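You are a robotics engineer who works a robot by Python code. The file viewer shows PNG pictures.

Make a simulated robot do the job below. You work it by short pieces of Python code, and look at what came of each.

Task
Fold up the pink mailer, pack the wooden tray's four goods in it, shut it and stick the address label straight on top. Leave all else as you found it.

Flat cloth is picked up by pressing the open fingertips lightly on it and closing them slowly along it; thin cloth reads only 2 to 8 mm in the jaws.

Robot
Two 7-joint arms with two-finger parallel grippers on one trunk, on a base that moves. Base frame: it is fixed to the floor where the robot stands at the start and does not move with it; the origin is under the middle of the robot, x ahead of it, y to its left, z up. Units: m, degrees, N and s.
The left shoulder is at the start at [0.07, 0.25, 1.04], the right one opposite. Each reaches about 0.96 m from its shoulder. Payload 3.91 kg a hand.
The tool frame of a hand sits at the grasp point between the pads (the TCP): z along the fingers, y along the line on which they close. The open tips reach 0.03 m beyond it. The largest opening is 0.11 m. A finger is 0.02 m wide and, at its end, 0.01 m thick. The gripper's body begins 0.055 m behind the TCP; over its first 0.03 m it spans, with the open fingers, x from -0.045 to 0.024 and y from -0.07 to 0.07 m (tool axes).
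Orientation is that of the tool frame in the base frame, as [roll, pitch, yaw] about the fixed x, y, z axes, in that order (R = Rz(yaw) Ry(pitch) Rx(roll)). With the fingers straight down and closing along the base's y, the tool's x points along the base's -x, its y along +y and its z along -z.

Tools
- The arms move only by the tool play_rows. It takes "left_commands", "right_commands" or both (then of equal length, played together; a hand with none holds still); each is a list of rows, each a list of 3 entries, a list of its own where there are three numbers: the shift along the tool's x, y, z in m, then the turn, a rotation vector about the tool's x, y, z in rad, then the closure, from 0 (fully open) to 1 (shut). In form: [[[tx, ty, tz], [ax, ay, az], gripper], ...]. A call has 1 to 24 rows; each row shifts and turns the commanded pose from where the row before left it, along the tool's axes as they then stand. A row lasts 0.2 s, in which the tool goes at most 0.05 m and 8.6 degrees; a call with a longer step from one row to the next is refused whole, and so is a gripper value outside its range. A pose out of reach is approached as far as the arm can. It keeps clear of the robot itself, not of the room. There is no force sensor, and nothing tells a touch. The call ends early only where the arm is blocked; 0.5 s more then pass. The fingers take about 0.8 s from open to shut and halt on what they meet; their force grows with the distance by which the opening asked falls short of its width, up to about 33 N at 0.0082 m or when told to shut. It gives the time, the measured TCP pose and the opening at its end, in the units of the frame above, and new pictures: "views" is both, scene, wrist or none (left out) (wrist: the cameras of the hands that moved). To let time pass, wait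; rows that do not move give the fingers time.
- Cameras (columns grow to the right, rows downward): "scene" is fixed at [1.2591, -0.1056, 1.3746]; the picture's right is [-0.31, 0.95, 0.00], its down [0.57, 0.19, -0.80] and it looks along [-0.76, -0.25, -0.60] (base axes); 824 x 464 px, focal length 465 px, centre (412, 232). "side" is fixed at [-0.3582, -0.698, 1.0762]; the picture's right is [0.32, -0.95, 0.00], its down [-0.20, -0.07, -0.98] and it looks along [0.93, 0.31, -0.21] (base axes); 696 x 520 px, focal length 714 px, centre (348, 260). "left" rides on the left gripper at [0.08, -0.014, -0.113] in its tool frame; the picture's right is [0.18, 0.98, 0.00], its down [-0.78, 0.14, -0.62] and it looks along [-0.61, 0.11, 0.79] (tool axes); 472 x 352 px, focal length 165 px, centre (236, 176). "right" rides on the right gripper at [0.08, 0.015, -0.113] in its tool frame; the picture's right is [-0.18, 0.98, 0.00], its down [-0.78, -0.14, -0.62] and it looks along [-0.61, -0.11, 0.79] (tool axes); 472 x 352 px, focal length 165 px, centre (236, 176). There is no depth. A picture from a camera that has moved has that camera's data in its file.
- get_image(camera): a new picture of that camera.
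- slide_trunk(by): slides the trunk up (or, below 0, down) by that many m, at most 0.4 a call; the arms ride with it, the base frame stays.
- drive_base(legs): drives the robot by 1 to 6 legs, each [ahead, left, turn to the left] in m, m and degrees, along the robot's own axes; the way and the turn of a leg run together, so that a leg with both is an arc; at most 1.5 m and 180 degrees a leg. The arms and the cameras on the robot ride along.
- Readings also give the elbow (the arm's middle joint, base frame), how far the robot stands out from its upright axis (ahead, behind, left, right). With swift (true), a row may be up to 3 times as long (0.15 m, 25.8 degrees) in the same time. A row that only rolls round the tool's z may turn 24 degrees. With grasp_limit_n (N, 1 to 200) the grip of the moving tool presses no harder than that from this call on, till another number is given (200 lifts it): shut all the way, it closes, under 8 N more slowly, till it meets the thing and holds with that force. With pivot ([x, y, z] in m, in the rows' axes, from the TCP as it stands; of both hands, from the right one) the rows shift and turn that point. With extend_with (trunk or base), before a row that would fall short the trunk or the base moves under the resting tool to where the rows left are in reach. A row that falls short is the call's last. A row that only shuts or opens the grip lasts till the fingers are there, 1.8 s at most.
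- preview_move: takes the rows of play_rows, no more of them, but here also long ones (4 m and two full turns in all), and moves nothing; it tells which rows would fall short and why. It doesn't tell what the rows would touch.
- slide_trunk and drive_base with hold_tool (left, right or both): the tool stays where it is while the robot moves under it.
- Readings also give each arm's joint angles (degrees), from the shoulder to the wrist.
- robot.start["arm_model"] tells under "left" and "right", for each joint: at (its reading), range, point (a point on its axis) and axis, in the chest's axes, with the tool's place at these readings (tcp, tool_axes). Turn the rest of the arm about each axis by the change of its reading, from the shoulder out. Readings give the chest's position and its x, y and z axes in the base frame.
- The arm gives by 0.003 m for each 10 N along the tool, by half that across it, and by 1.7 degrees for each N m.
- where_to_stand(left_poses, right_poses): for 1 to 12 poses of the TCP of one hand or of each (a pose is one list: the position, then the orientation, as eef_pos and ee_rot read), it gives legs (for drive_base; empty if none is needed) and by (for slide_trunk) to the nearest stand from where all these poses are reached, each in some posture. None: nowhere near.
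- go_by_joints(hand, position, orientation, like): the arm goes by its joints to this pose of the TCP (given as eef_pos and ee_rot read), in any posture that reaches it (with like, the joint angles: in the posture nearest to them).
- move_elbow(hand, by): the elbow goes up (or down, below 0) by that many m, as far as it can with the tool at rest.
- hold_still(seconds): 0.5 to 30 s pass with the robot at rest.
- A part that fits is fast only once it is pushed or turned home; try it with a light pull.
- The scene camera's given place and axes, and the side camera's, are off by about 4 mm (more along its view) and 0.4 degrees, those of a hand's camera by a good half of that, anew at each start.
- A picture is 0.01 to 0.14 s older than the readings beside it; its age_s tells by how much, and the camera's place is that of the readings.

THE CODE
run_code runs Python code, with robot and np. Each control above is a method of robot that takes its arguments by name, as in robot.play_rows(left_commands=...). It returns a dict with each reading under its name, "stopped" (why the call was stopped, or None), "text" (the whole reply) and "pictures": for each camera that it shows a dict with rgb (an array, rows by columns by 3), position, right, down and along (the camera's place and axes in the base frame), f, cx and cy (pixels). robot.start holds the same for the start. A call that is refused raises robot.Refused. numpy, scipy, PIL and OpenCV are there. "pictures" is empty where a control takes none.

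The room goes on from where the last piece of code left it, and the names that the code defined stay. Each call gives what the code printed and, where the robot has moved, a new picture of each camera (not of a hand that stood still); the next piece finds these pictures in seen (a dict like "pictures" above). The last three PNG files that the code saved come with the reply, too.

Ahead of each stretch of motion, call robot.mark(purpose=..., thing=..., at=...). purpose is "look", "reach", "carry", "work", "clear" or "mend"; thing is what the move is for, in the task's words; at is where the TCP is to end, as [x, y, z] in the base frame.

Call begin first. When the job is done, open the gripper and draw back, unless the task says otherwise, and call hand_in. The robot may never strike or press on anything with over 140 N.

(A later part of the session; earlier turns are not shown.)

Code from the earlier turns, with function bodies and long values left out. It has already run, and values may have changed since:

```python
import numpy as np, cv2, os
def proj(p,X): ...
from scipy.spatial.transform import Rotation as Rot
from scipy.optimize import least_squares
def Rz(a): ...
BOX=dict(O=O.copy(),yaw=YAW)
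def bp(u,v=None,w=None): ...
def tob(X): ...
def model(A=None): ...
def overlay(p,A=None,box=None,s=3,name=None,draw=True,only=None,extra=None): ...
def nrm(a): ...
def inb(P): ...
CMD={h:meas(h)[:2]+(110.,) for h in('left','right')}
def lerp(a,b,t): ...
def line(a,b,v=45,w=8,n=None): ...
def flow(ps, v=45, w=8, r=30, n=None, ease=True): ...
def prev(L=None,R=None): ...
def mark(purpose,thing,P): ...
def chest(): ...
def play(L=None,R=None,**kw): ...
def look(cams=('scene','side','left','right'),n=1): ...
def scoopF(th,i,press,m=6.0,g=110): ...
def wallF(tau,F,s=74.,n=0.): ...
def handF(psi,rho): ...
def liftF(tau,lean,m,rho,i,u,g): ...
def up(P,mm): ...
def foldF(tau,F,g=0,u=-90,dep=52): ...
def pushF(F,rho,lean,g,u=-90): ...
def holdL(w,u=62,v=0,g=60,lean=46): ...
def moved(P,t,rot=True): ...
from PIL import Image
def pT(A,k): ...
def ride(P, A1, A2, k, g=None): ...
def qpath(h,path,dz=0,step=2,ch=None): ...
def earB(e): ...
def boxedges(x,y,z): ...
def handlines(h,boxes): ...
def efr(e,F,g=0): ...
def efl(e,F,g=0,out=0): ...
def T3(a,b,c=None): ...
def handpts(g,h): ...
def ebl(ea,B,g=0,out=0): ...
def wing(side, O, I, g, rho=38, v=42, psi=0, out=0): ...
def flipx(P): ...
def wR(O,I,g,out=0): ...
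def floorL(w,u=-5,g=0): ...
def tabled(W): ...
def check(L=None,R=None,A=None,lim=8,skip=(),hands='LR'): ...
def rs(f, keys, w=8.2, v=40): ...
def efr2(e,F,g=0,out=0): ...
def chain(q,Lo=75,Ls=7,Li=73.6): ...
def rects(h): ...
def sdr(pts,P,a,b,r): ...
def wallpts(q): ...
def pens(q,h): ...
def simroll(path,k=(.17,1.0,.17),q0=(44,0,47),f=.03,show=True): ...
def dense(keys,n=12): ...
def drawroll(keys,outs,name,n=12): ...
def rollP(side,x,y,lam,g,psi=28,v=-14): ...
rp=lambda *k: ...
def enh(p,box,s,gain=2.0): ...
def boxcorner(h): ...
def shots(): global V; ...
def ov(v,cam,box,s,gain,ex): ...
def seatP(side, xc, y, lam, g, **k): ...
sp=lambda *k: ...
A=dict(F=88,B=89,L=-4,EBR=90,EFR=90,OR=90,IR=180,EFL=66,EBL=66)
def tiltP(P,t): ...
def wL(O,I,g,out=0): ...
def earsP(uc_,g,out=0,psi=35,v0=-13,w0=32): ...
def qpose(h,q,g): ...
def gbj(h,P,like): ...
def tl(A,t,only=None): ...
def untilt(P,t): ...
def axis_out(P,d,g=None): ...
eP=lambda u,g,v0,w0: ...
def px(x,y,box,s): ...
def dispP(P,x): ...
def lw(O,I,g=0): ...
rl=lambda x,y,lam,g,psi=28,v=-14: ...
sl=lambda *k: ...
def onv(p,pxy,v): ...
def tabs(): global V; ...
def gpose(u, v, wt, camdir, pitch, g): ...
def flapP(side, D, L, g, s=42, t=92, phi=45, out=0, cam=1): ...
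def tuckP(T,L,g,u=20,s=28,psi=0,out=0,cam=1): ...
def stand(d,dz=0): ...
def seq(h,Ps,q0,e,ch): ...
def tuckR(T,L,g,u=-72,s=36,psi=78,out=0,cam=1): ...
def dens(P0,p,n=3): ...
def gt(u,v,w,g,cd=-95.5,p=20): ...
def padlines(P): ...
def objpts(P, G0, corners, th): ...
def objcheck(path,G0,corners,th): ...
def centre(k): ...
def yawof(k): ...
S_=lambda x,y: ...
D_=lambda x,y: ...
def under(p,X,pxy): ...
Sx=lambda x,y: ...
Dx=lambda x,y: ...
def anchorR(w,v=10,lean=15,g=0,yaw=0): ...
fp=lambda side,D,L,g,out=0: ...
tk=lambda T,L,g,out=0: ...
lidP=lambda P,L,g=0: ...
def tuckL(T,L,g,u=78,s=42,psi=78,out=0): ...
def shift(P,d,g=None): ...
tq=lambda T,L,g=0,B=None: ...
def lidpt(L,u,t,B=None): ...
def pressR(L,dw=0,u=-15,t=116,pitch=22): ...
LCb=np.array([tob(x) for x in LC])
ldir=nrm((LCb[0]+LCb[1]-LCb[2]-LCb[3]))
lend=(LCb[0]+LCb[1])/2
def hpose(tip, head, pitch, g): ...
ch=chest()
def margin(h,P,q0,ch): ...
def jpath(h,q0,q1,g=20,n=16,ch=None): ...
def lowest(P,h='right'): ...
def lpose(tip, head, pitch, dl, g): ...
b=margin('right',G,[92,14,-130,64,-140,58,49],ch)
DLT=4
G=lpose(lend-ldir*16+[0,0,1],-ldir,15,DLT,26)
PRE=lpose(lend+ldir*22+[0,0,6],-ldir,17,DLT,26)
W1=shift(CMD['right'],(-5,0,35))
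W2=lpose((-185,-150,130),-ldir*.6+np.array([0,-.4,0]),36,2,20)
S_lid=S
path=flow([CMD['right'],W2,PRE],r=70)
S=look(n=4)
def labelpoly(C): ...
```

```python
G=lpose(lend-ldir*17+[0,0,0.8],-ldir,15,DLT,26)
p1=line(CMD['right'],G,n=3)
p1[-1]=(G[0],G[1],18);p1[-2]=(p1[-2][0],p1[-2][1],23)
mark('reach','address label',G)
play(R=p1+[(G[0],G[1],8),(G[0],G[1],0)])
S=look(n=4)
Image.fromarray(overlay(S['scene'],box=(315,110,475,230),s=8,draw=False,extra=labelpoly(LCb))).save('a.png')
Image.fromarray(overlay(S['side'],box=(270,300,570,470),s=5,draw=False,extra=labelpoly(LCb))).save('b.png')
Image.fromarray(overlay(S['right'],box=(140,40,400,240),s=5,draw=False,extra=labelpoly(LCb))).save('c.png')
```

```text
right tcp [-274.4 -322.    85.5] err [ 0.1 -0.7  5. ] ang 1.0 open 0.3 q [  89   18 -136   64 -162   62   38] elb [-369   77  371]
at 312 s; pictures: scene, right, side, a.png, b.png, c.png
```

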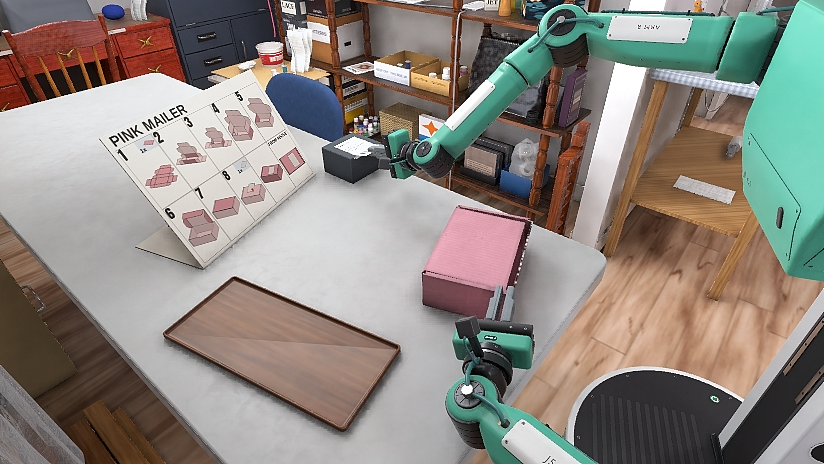

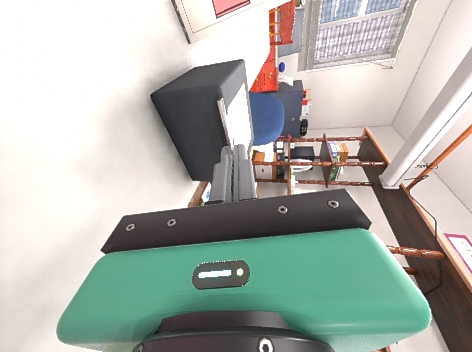

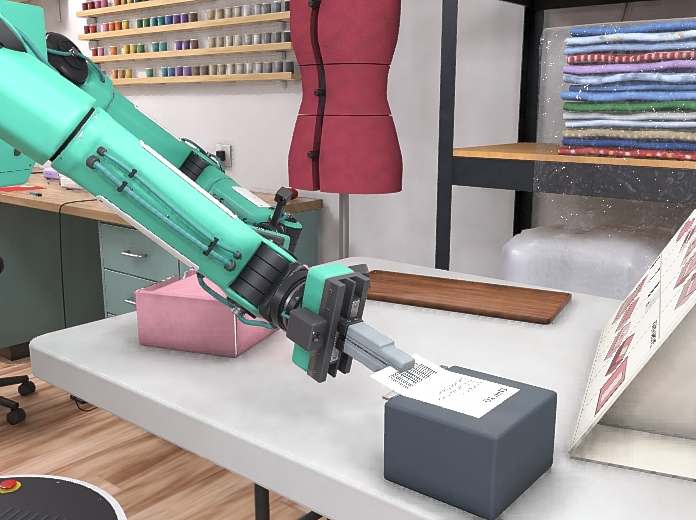

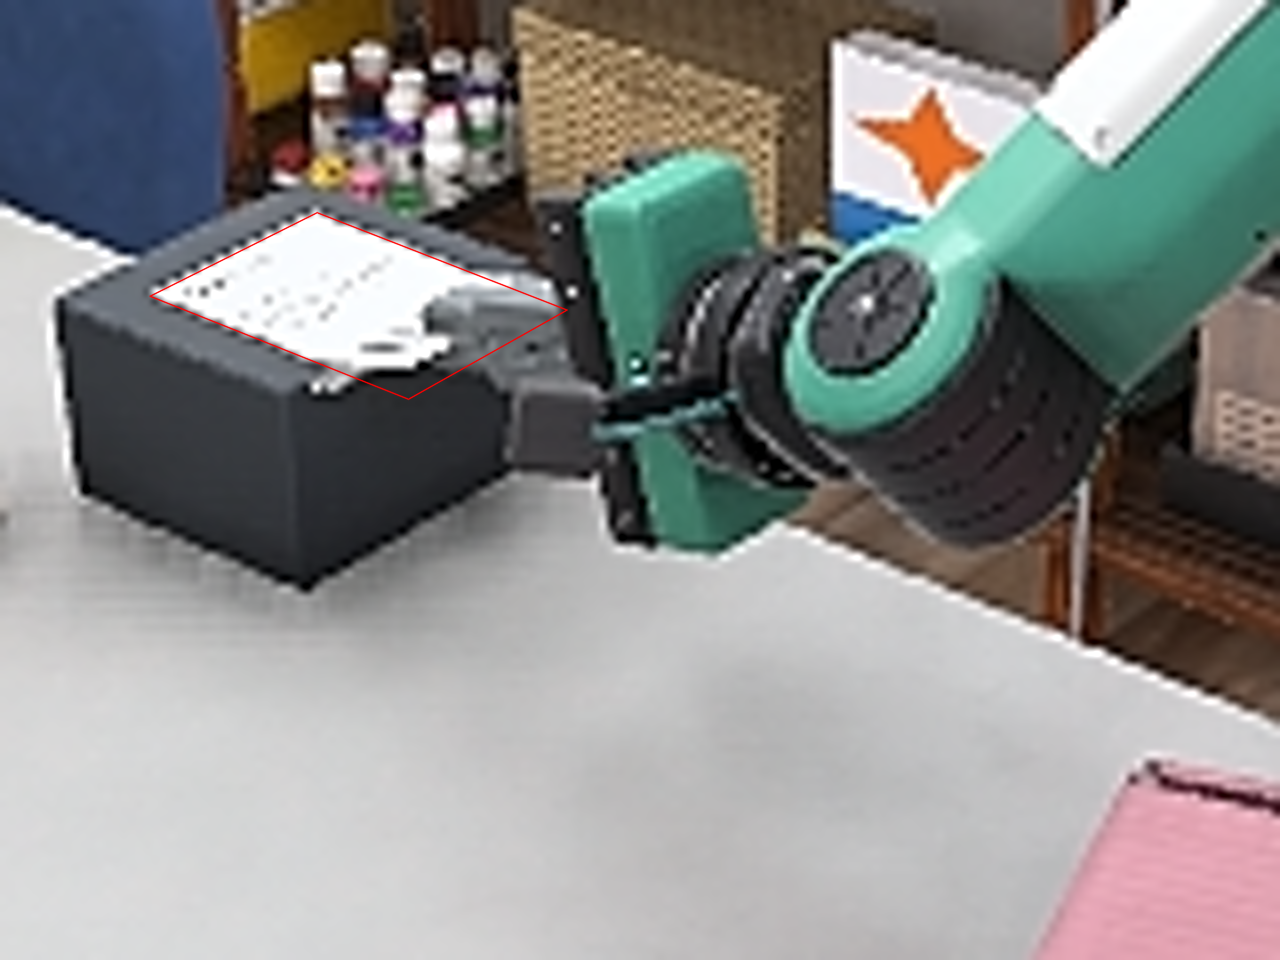

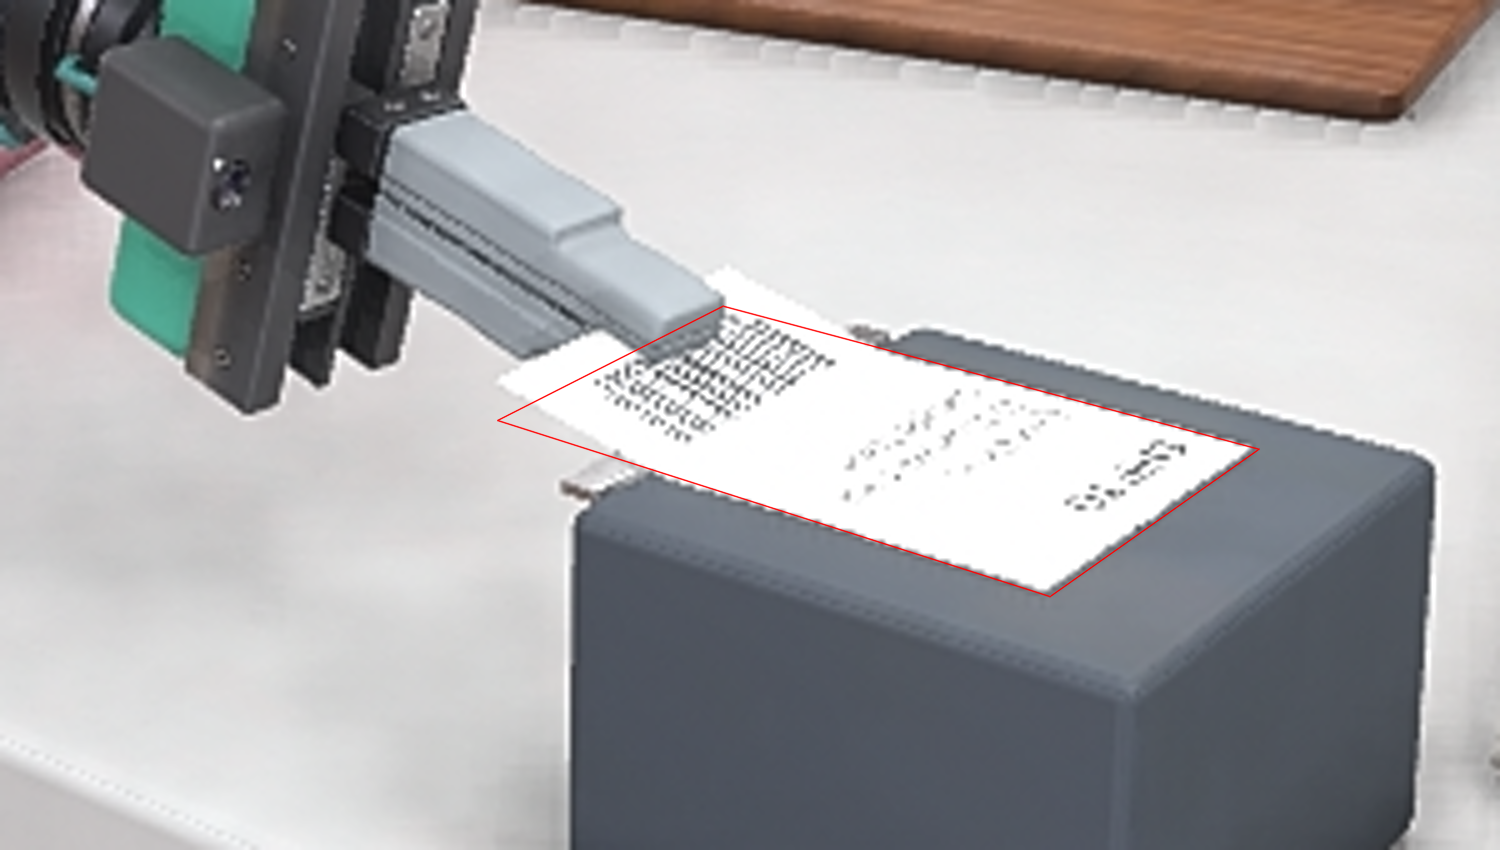

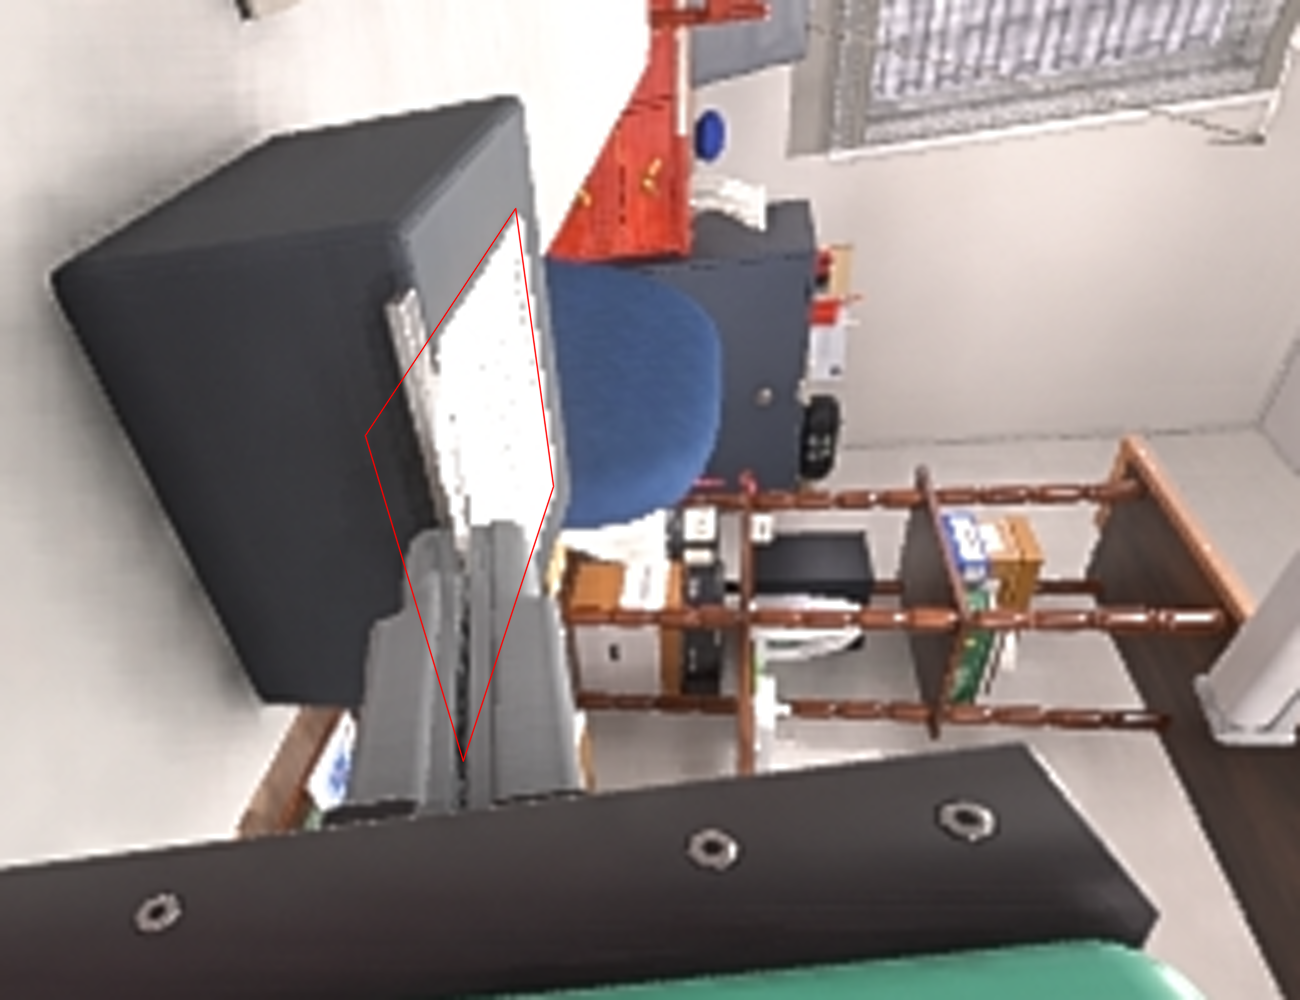

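```python
G0=(G[0],G[1],0)
PK=lpose(lend-ldir*21+[0,0,42],-ldir,15,DLT,0)
prev(R=line(G0,PK,n=4))
mark('carry','address label',PK)
play(R=[lerp(G0,PK,t) for t in(.2,.42,.7,1)])
S=look(n=4)
Image.fromarray(overlay(S['scene'],box=(315,100,475,220),s=8,draw=False,extra=labelpoly(LCb))).save('a.png')
Image.fromarray(overlay(S['side'],box=(270,270,570,460),s=5,draw=False,extra=labelpoly(LCb))).save('b.png')
Image.fromarray(overlay(S['right'],box=(120,30,380,230),s=5,draw=False,extra=labelpoly(LCb))).save('c.png')
```

```text
preview: every row is in reach
right tcp [-276.  -324.3  122.8] err [-0.1  0.8  1.1] ang 0.3 open 0.3 q [  93   19 -136   67 -159   62   35] elb [-381   81  397]
at 313 s; pictures: scene, right, side, a.png, b.png, c.png
```

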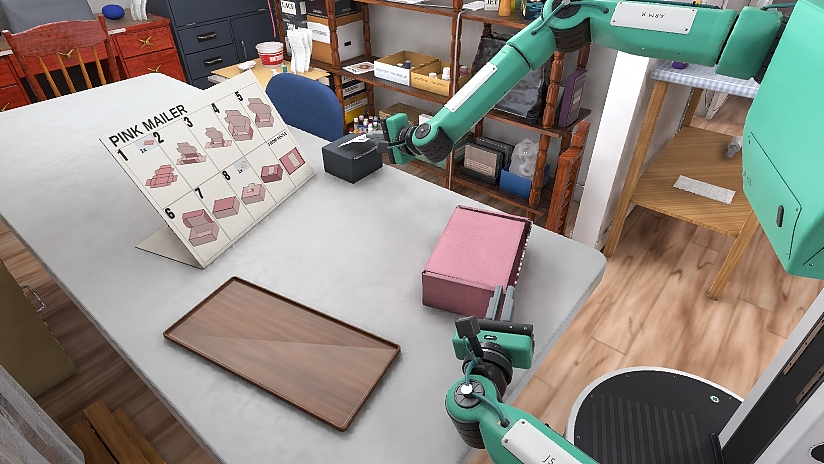

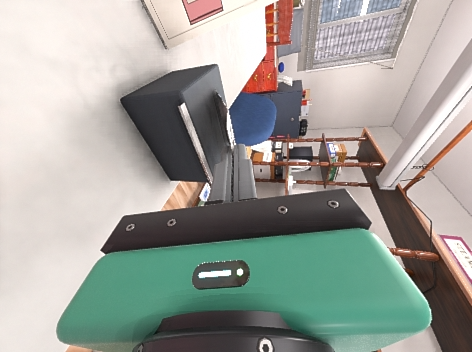

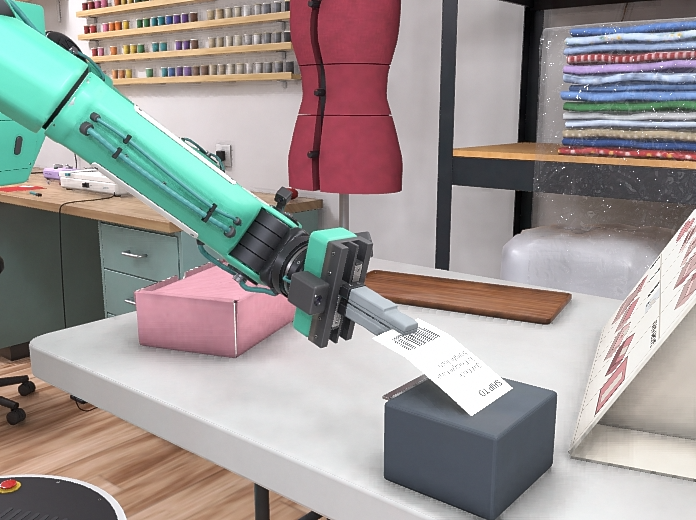

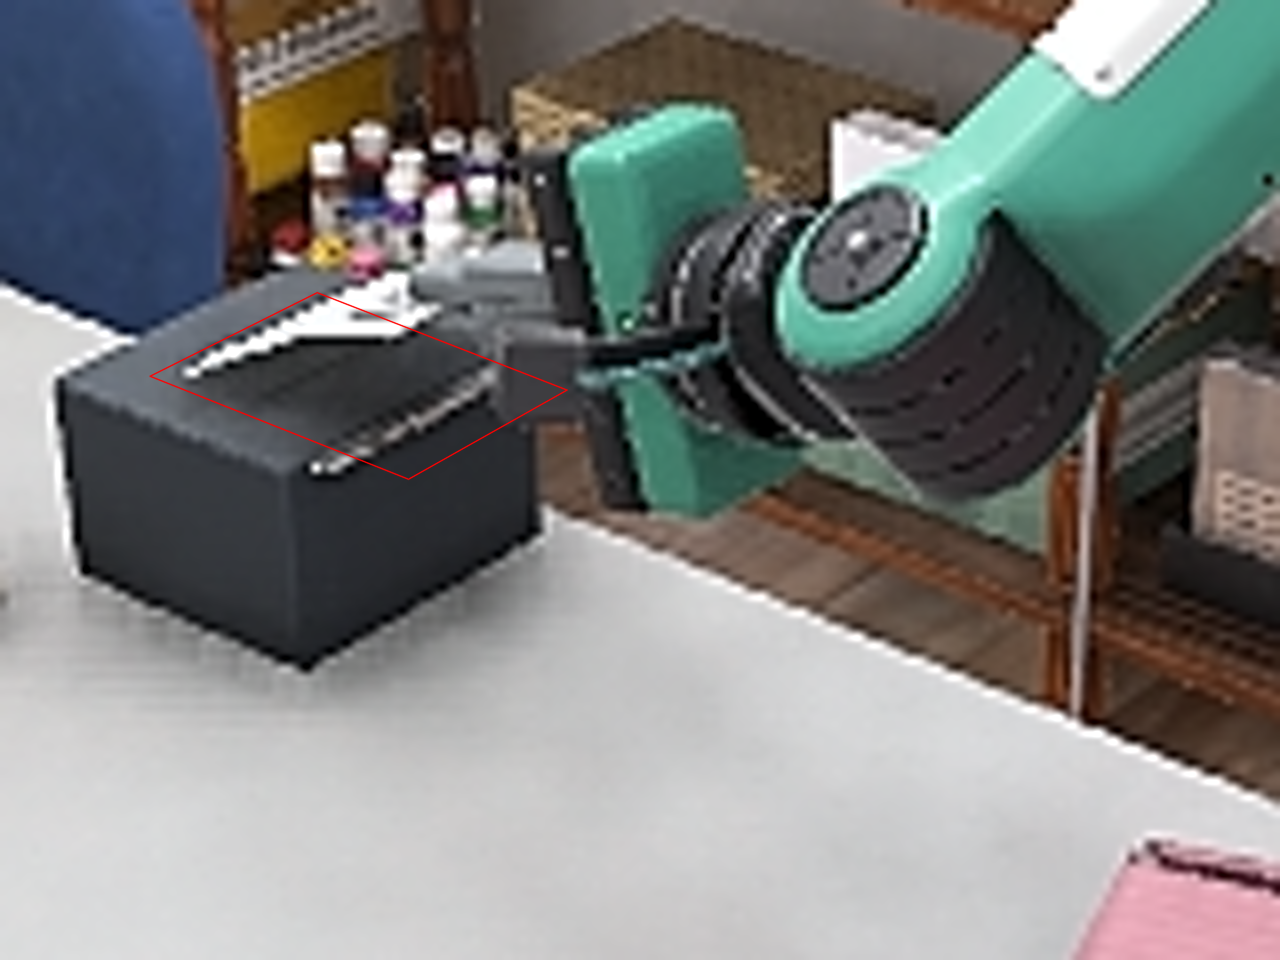

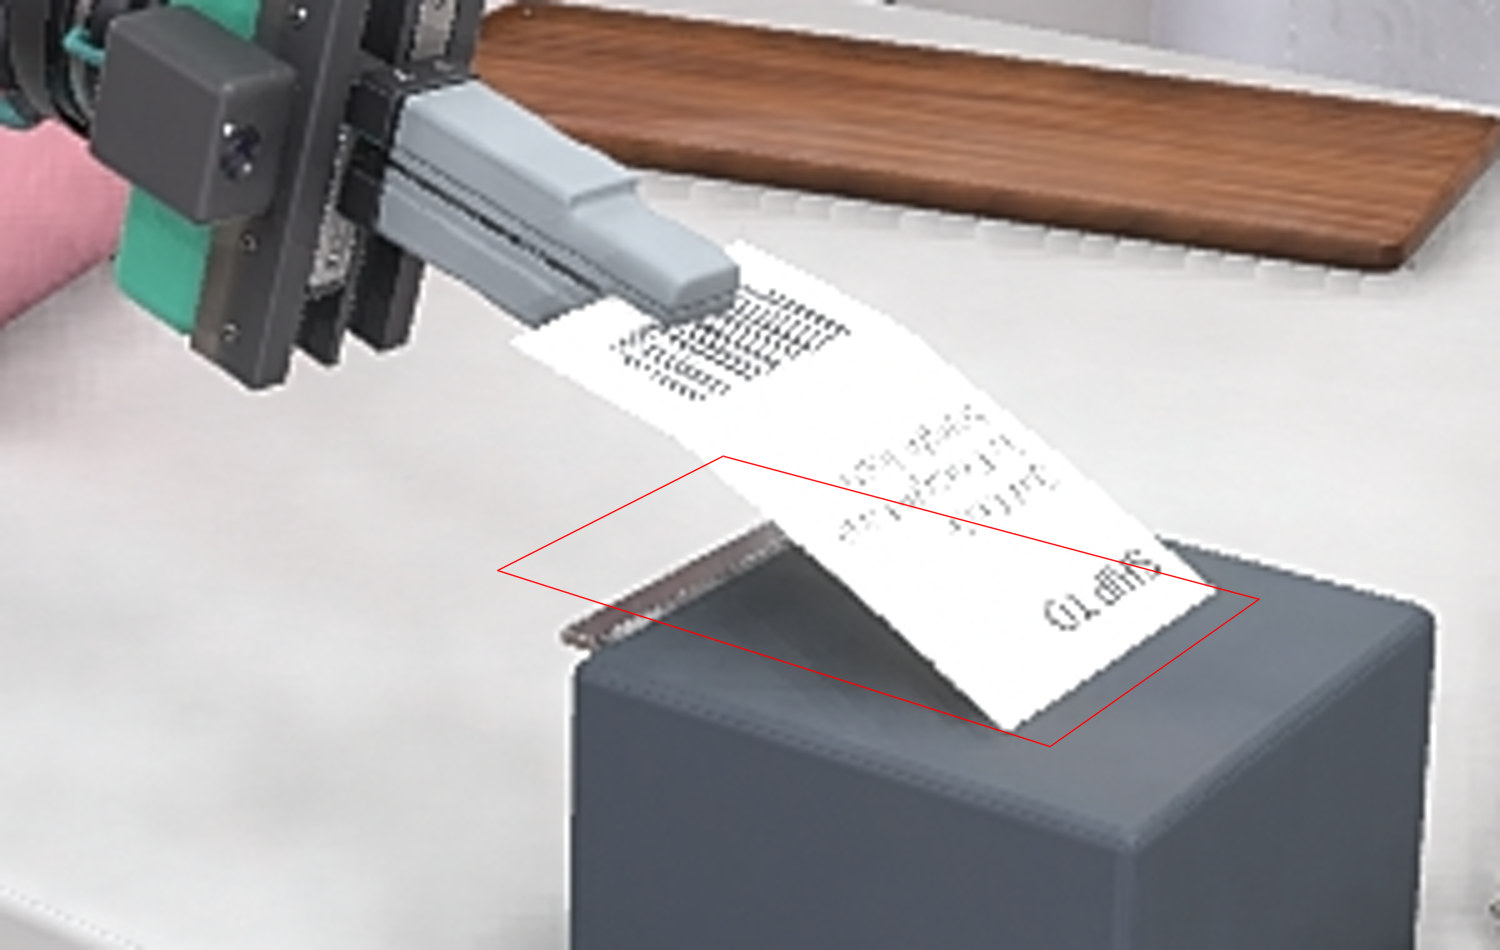

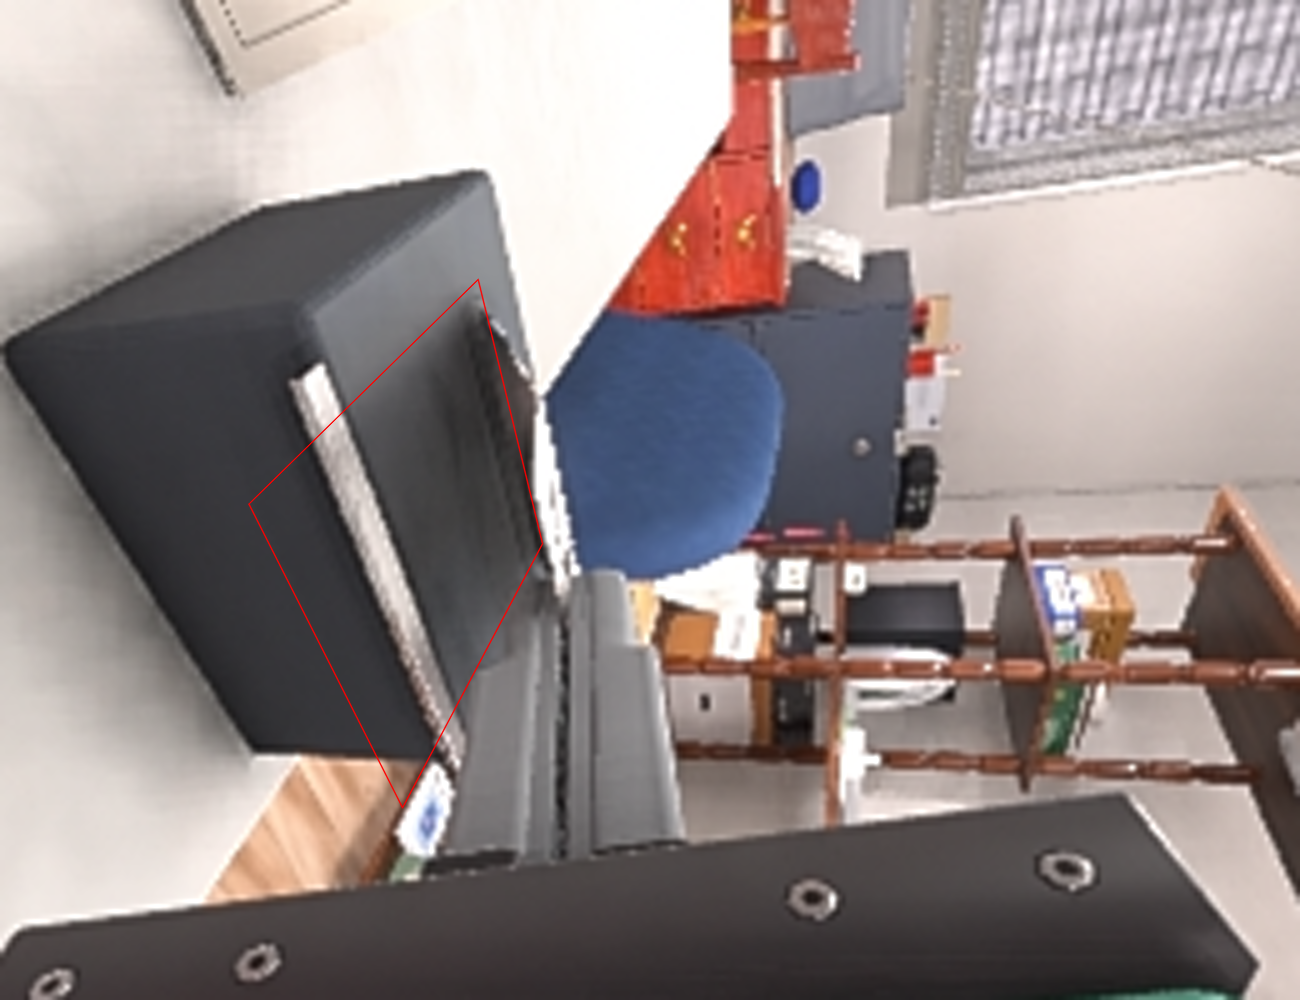

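```python
LW,LL=77.5,116.0
def labelpts(P,x):
    # x: sideways offset, depth of the near end behind the tips, yaw in the jaw plane, two droop angles
    dx,dep,yaw,a1,a2=x;R=Rot.from_euler('y',yaw,degrees=True).as_matrix();o=np.array([dx,0,30.])-R[:,2]*dep
    pts=[o];s=LL/3
    for a in(0,a1,a1+a2): pts.append(pts[-1]+s*(R@np.array([0,-np.sin(np.radians(a)),np.cos(np.radians(a))])))
    return np.array([[P[0]+P[1]@(p+sg*R[:,0]*LW/2)/1000 for sg in(1,-1)] for p in pts])
def labelfit(P,obs,x0,free=range(5)):
    free=list(free)
    def res(y):
        x=np.array(x0,float);x[free]=y;Q=labelpts(P,x);return np.concatenate([proj(p,Q[i,j])-uv for p,uv,i,j in obs])
    o=least_squares(res,np.array(x0,float)[free],loss='soft_l1');x=np.array(x0,float);x[free]=o.x;print(np.round(x,1),np.round(o.fun,1));return x
def lpolys(P,x):
    Q=labelpts(P,x);return [[Q[i,0],Q[i+1,0],Q[i+1,1],Q[i,1]] for i in range(3)]
b1=(270,270,570,460);b2=(315,100,475,220)
Pm=S['right']['tcp']
obs=[(S['side'],px(735,238,b1,5),0,0),(S['side'],px(510,341,b1,5),0,1),(S['side'],px(893,320,b1,5),1,0),(S['side'],px(672,436,b1,5),1,1),(S['side'],px(1220,594,b1,5),3,0),(S['side'],px(1008,733,b1,5),3,1),
     (S['scene'],px(178,376,b2,8),3,0),(S['scene'],px(415,335,b2,8),0,0)]
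XL=labelfit(Pm,obs,[0,17,4,12,4])
print(np.round(tob(labelpts(Pm,XL).reshape(-1,3)),1))
Image.fromarray(overlay(S['side'],box=b1,s=5,draw=False,extra=lpolys(Pm,XL))).save('a.png')
Image.fromarray(overlay(S['scene'],{**A,'L':96},box=(400,190,560,330),s=8,only=['L','OR','OL','B'])).save('b.png')
Image.fromarray(overlay(S_lid['side'],{**A,'L':96},box=(120,230,330,370),s=6,only=['L','OR','OL','B'])).save('c.png')
```

```text
[-4.7 15.7  5.6 10.8  6.4] [-0.2  0.1 -2.  -0.4  1.   0.7  0.  -0.2 -0.7 -0.6  0.4  0.5 -0.9  0.1 -2.1 -0.6]
[[-250.3 -346.7  119.7]
 [-323.6 -321.6  119.3]
 [-262.4 -382.1  109.9]
 [-335.7 -357.   109.5]
 [-273.6 -415.2   93.2]
 [-346.9 -390.1   92.8]
 [-284.1 -446.3   72.7]
 [-357.4 -421.2   72.4]]
at 313 s; pictures: a.png, b.png, c.png
```

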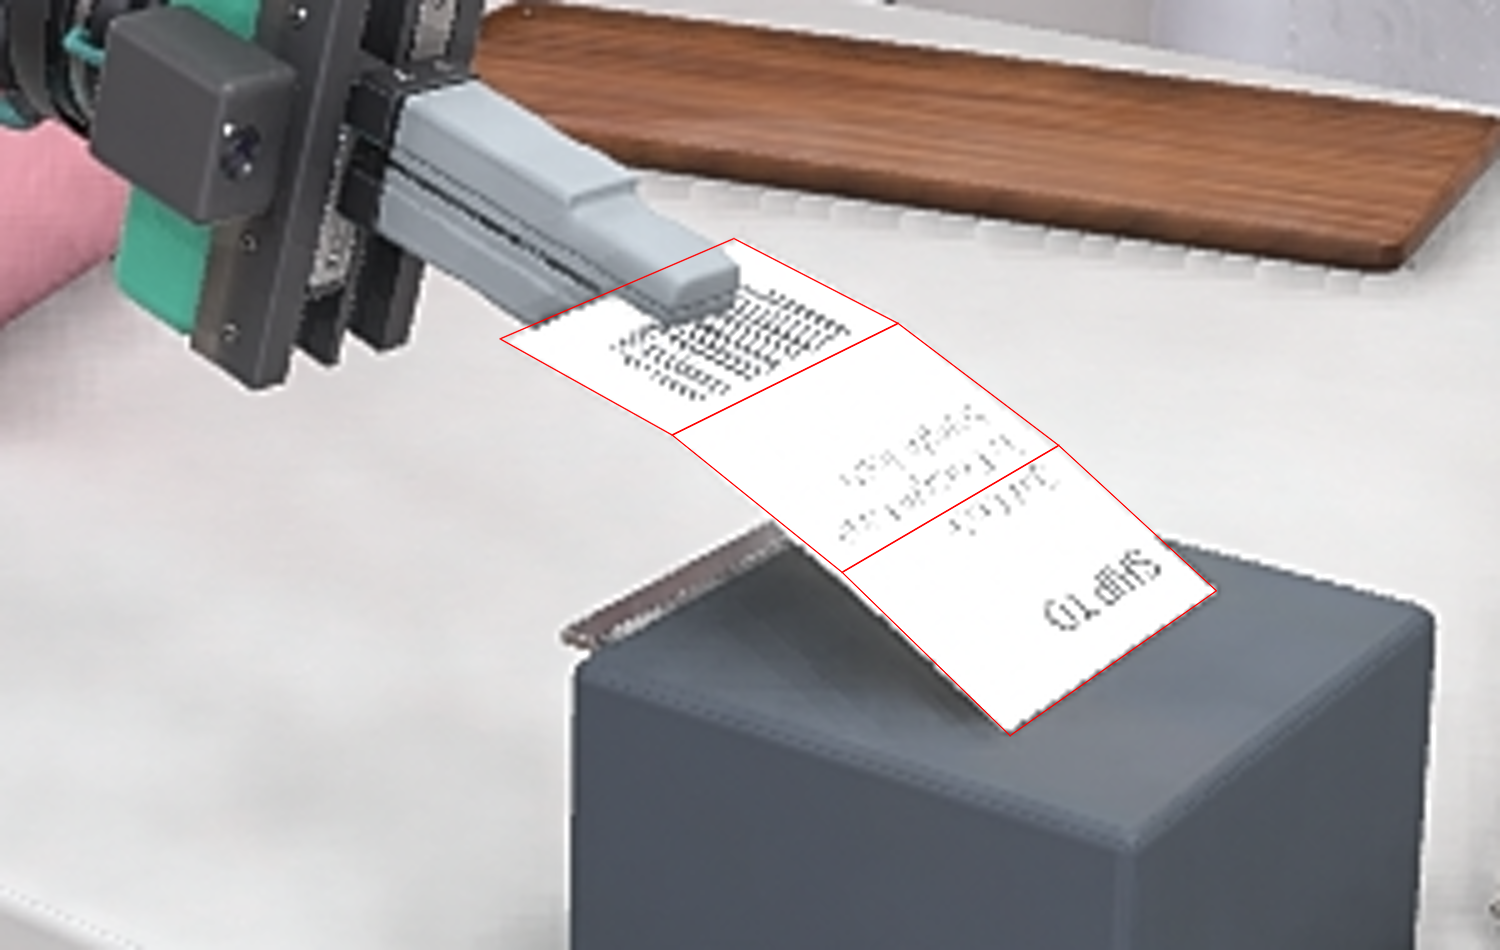

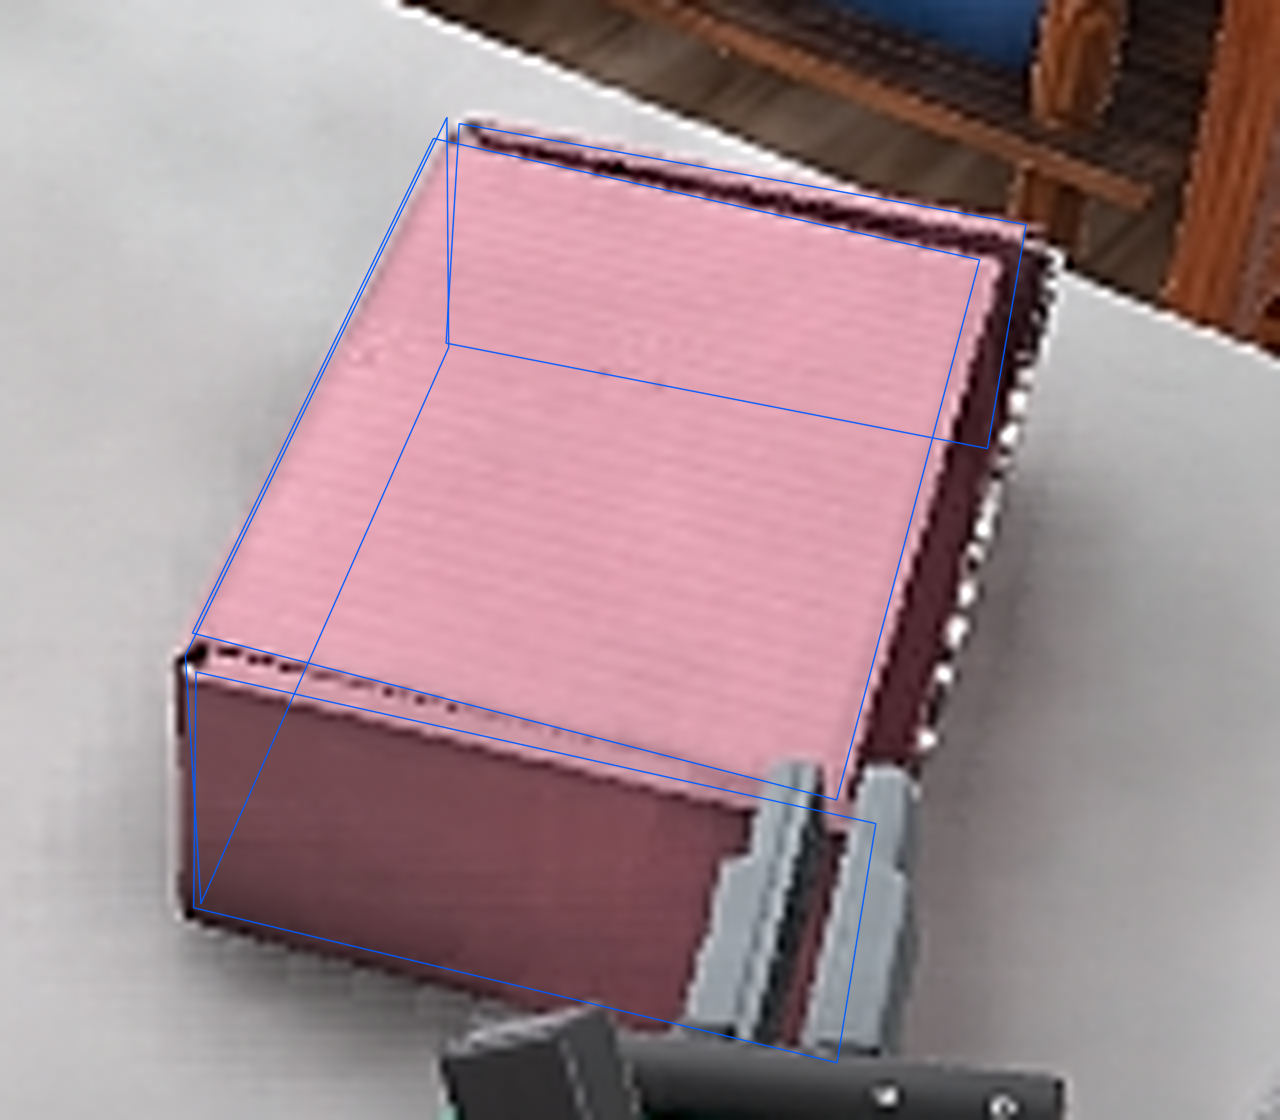

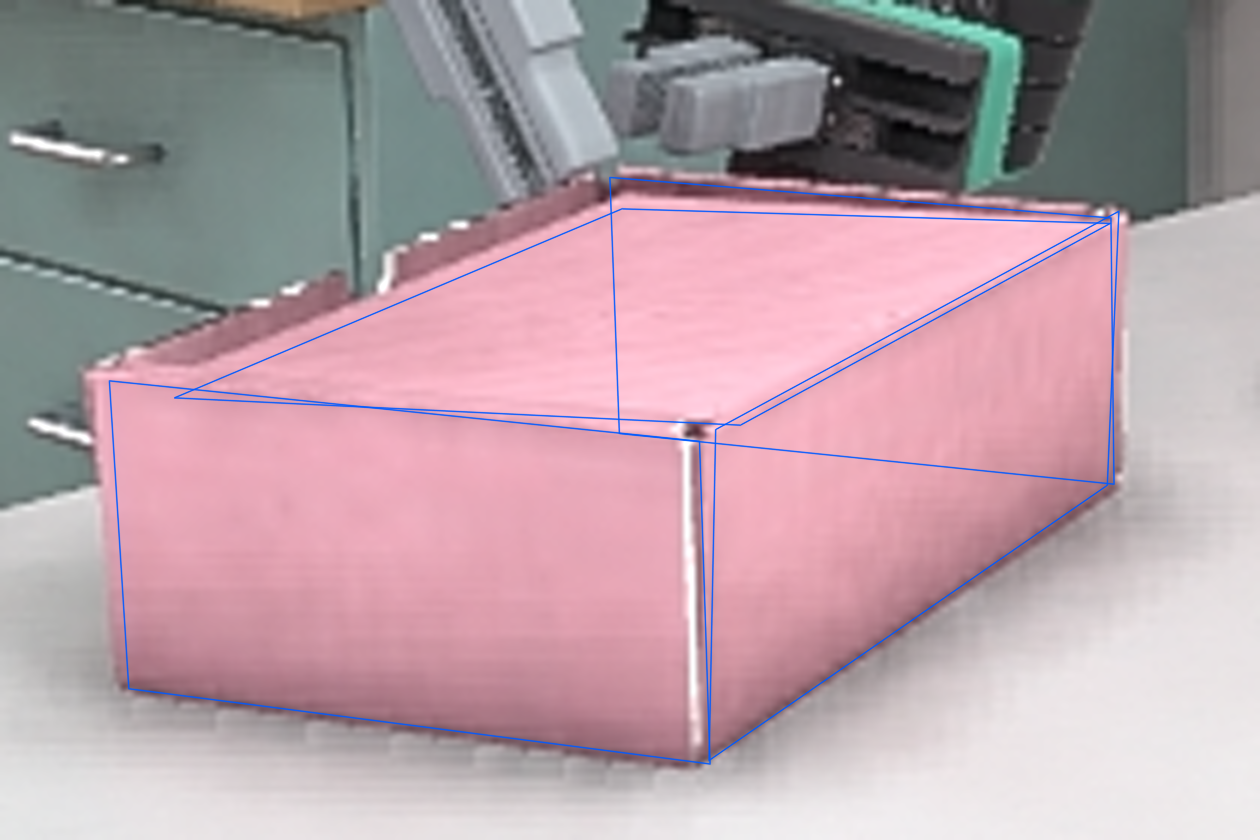

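```python
M=model({**A,'L':95})
for k in('OR','OL','B','L'): print(k,np.round(M[k],1).tolist())
bs=(120,230,330,370);bc=(400,190,560,330)
ob=[(S_lid['side'],px(692,766,bs,6),(-117.5,-75.5,-2.5)),(S_lid['side'],px(122,687,bs,6),(-117.5,75.5,-2.5)),(S_lid['side'],px(1120,486,bs,6),(117.5,-76,-2.5)),
    (S_lid['side'],px(686,436,bs,6),(-117.5,-74.5,74)),(S['scene'],px(188,917,bc,8),(117.5,-75.5,-2.5)),(S['scene'],px(190,680,bc,8),(117.5,-74.5,74)),(S['scene'],px(478,122,bc,8),(-117.5,-74.5,74)),(S['scene'],px(1045,228,bc,8),(-117.5,74.5,74))]
def r_(x): return np.concatenate([proj(p,bp(Rz(x[2])@np.array(X)+[x[0],x[1],0]))-uv for p,uv,X in ob])
o=least_squares(r_,[0,0,0]);print(o.x,np.round(o.fun,1))
```

```text
OR [[-115.3, -75.0, -1.2], [-115.3, -75.0, 72.3], [-115.3, 75.0, 72.3], [-115.3, 75.0, -1.2]]
OL [[115.3, -75.0, -1.2], [115.3, -75.0, 72.3], [115.3, 75.0, 72.3], [115.3, 75.0, -1.2]]
B [[-113.5, -73.8, -1.1], [113.5, -73.8, -1.1], [113.5, -78.0, 74.7], [-113.5, -78.0, 74.7]]
L [[-104.5, -79.3, 73.5], [104.5, -79.3, 73.5], [104.5, 65.6, 68.9], [-104.5, 65.6, 68.9]]
[ 3.3289  2.0334 -0.9927] [ 0.6  0.3 -0.5  0.3  0.6 -0.2 -1.  -0.7 -0.2  0.8  0.3 -0.1 -0.2 -0.1 -0.7 -0.1]
at 313 s; pictures: none, as the robot has not moved
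```

```python
BOX['O']=bp(2.5,2.0,0);BOX['yaw']+=-1.0;A['L']=95
print(BOX)
def lidw(v): return 75.2-(v+79)*0.033
cur=CMD['right'];tip0=inb(cur)[0]+inb(cur)[1][:,2]*30;hd=nrm(list(inb(cur)[1][:2,2])+[0])
HR=lpose((-18,30,146),(0,-1),18,5,0)
WR=lpose(tip0-hd*35+[0,0,40],hd,16,1,0)
pr=flow([cur,WR,HR],r=80,v=42)
HL=gpose(52,-40,122,180,22,0)
WL=gpose(125,45,125,180,66,0)
pl=flow([CMD['left'],WL,HL],r=50,n=len(pr))
print(len(pr),len(pl))
qpath('right',pr);qpath('left',pl)
for P in pr: print(np.round(inb(P)[0]),lowest(P),np.round(tob(labelpts(P,XL)[3,0])))
prev(L=pl,R=pr);check(L=dens(CMD['left'],pl),R=dens(cur,pr),A=A,lim=25)
for P in (lpose((-18,39,83),(0,-1),20,5,0),lpose((-18,62,97),(0,-1),20,5,0)):
    print(margin('right',P,[109,-5,-136,126,-146,94,61],chest()))
```

```text
{'O': array([ 0.5592, -0.203 ,  0.7525]), 'yaw': -1.7999999999999998}
13 13
0 [  93   21 -130   70 -160   64   32] err 0.0 [-397   75  397]
2 [  93   27 -122   86 -164   76   27] err 0.0 [-430   86  398]
4 [  95   26 -124   98 -164   84   31] err 0.0 [-422   84  412]
6 [  95   23 -124  107 -164   92   34] err 0.0 [-403   77  413]
8 [  93   18 -123  115 -164  101   35] err 0.0 [-372   69  403]
10 [  92   11 -123  120 -162  109   39] err 0.0 [-320   62  397]
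12 [  92    3 -123  122 -158  114   43] err 0.0 [-268   61  397]
0 [ 28  52 -52  98 -26  57 -95] err 0.0 [524 385 168]
2 [ 28  52 -44 102 -45  58 -80] err 0.0 [522 380 168]
4 [ 31  49 -40 105 -62  62 -67] err 0.0 [514 360 168]
6 [ 38  45 -40 106 -77  70 -55] err 0.0 [494 322 168]
8 [ 44  38 -42 105 -90  80 -45] err 0.0 [460 275 168]
10 [  49   29  -44  101 -102   92  -40] err 0.0 [411 229 168]
12 [  51   22  -44   97 -111  101  -38] err 0.0 [365 200 168]
[-267. -320.  137.] (None, 98) [-274. -442.   86.]
[-251. -290.  156.] (176, 118) [-256. -412.  104.]
[-229. -257.  161.] (168, 123) [-232. -378.  108.]
[-206. -224.  161.] (159, 123) [-206. -345.  108.]
[-184. -191.  160.] (136, 123) [-179. -311.  106.]
[-161. -157.  159.] (122, 122) [-153. -278.  105.]
[-139. -124.  159.] (122, 122) [-127. -244.  104.]
[-117.  -91.  158.] (121, 121) [-101. -210.  103.]
[-94. -58. 158.] (121, 121) [ -74. -176.  102.]
[-72. -25. 157.] (120, 120) [ -48. -142.  101.]
[-49.   9. 156.] (120, 120) [ -22. -108.  100.]
[-27.  42. 156.] (137, 119) [  4. -74.  99.]
[-15.  58. 155.] (136, 119) [ 17. -57.  98.]
preview: every row is in reach
clear: {'L-R': (56.1, 31), 'L.f+/F': (12.2, 0), 'L.f+/L': (21.1, 0), 'L.f+/T': (24.7, 0), 'L.f+/EFL': (12.3, 0), 'L.f+/DL': (24.6, 0), 'L.f+/OL': (10.1, 0), 'L.f+/IL': (15.3, 0), 'L.f-/F': (15.8, 0), 'L.f-/L': (18.8, 0), 'L.f-/T': (23.0, 0), 'L.f-/EFL': (10.6, 0), 'L.f-/DL': (18.8, 0), 'L.f-/OL': (7.8, 0), 'L.f-/IL': (13.5, 0), 'L.wrist/table': (22.5, 0)}
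(np.float64(8.132397811036668), array([  99.2477,  -11.0582, -138.8676,  118.0554, -145.2559,  103.9896,   63.8746]), array([-174.5975,   80.2684,  439.5419]))
(np.float64(7.51001445615756), array([ 103.2634,  -15.49  , -139.1988,  121.381 , -139.4432,  104.1277,   69.2153]), array([-145.6153,   94.3399,  464.5687]))
at 313 s; pictures: scene, side
```

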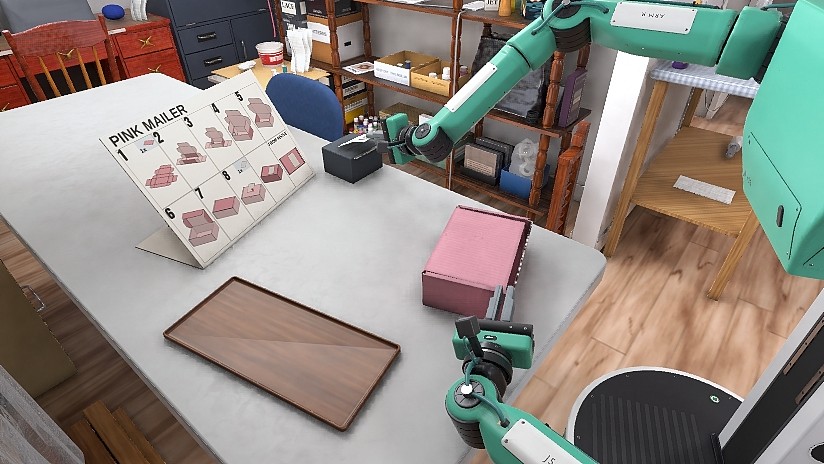

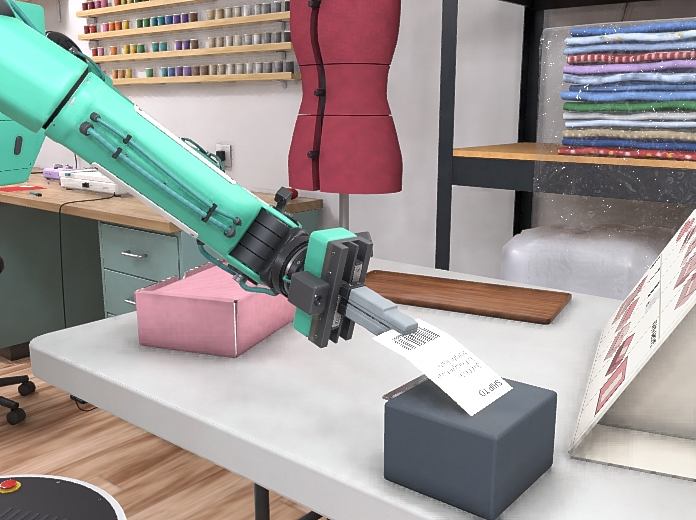

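```python
HR=lpose((-18,30,148),(0,-1),19,5,0)
pr=flow([cur,WR,HR],r=80,v=42)
mark('carry','address label',HR)
play(R=pr[:4])
S=look(n=3)
Pm=S['right']['tcp']
Image.fromarray(overlay(S['side'],box=(200,200,500,400),s=5,draw=False,extra=lpolys(Pm,XL))).save('a.png')
Image.fromarray(overlay(S['scene'],box=(335,100,495,220),s=8,draw=False,extra=lpolys(Pm,XL))).save('b.png')
```

```text
right tcp [-206.1 -222.2  160.4] err [ 0.4  1.6 -0.9] ang 0.6 open 0.3 q [ 102   21 -134   93 -157   78   38] elb [-398   79  450]
at 314 s; pictures: scene, right, side, a.png, b.png
```

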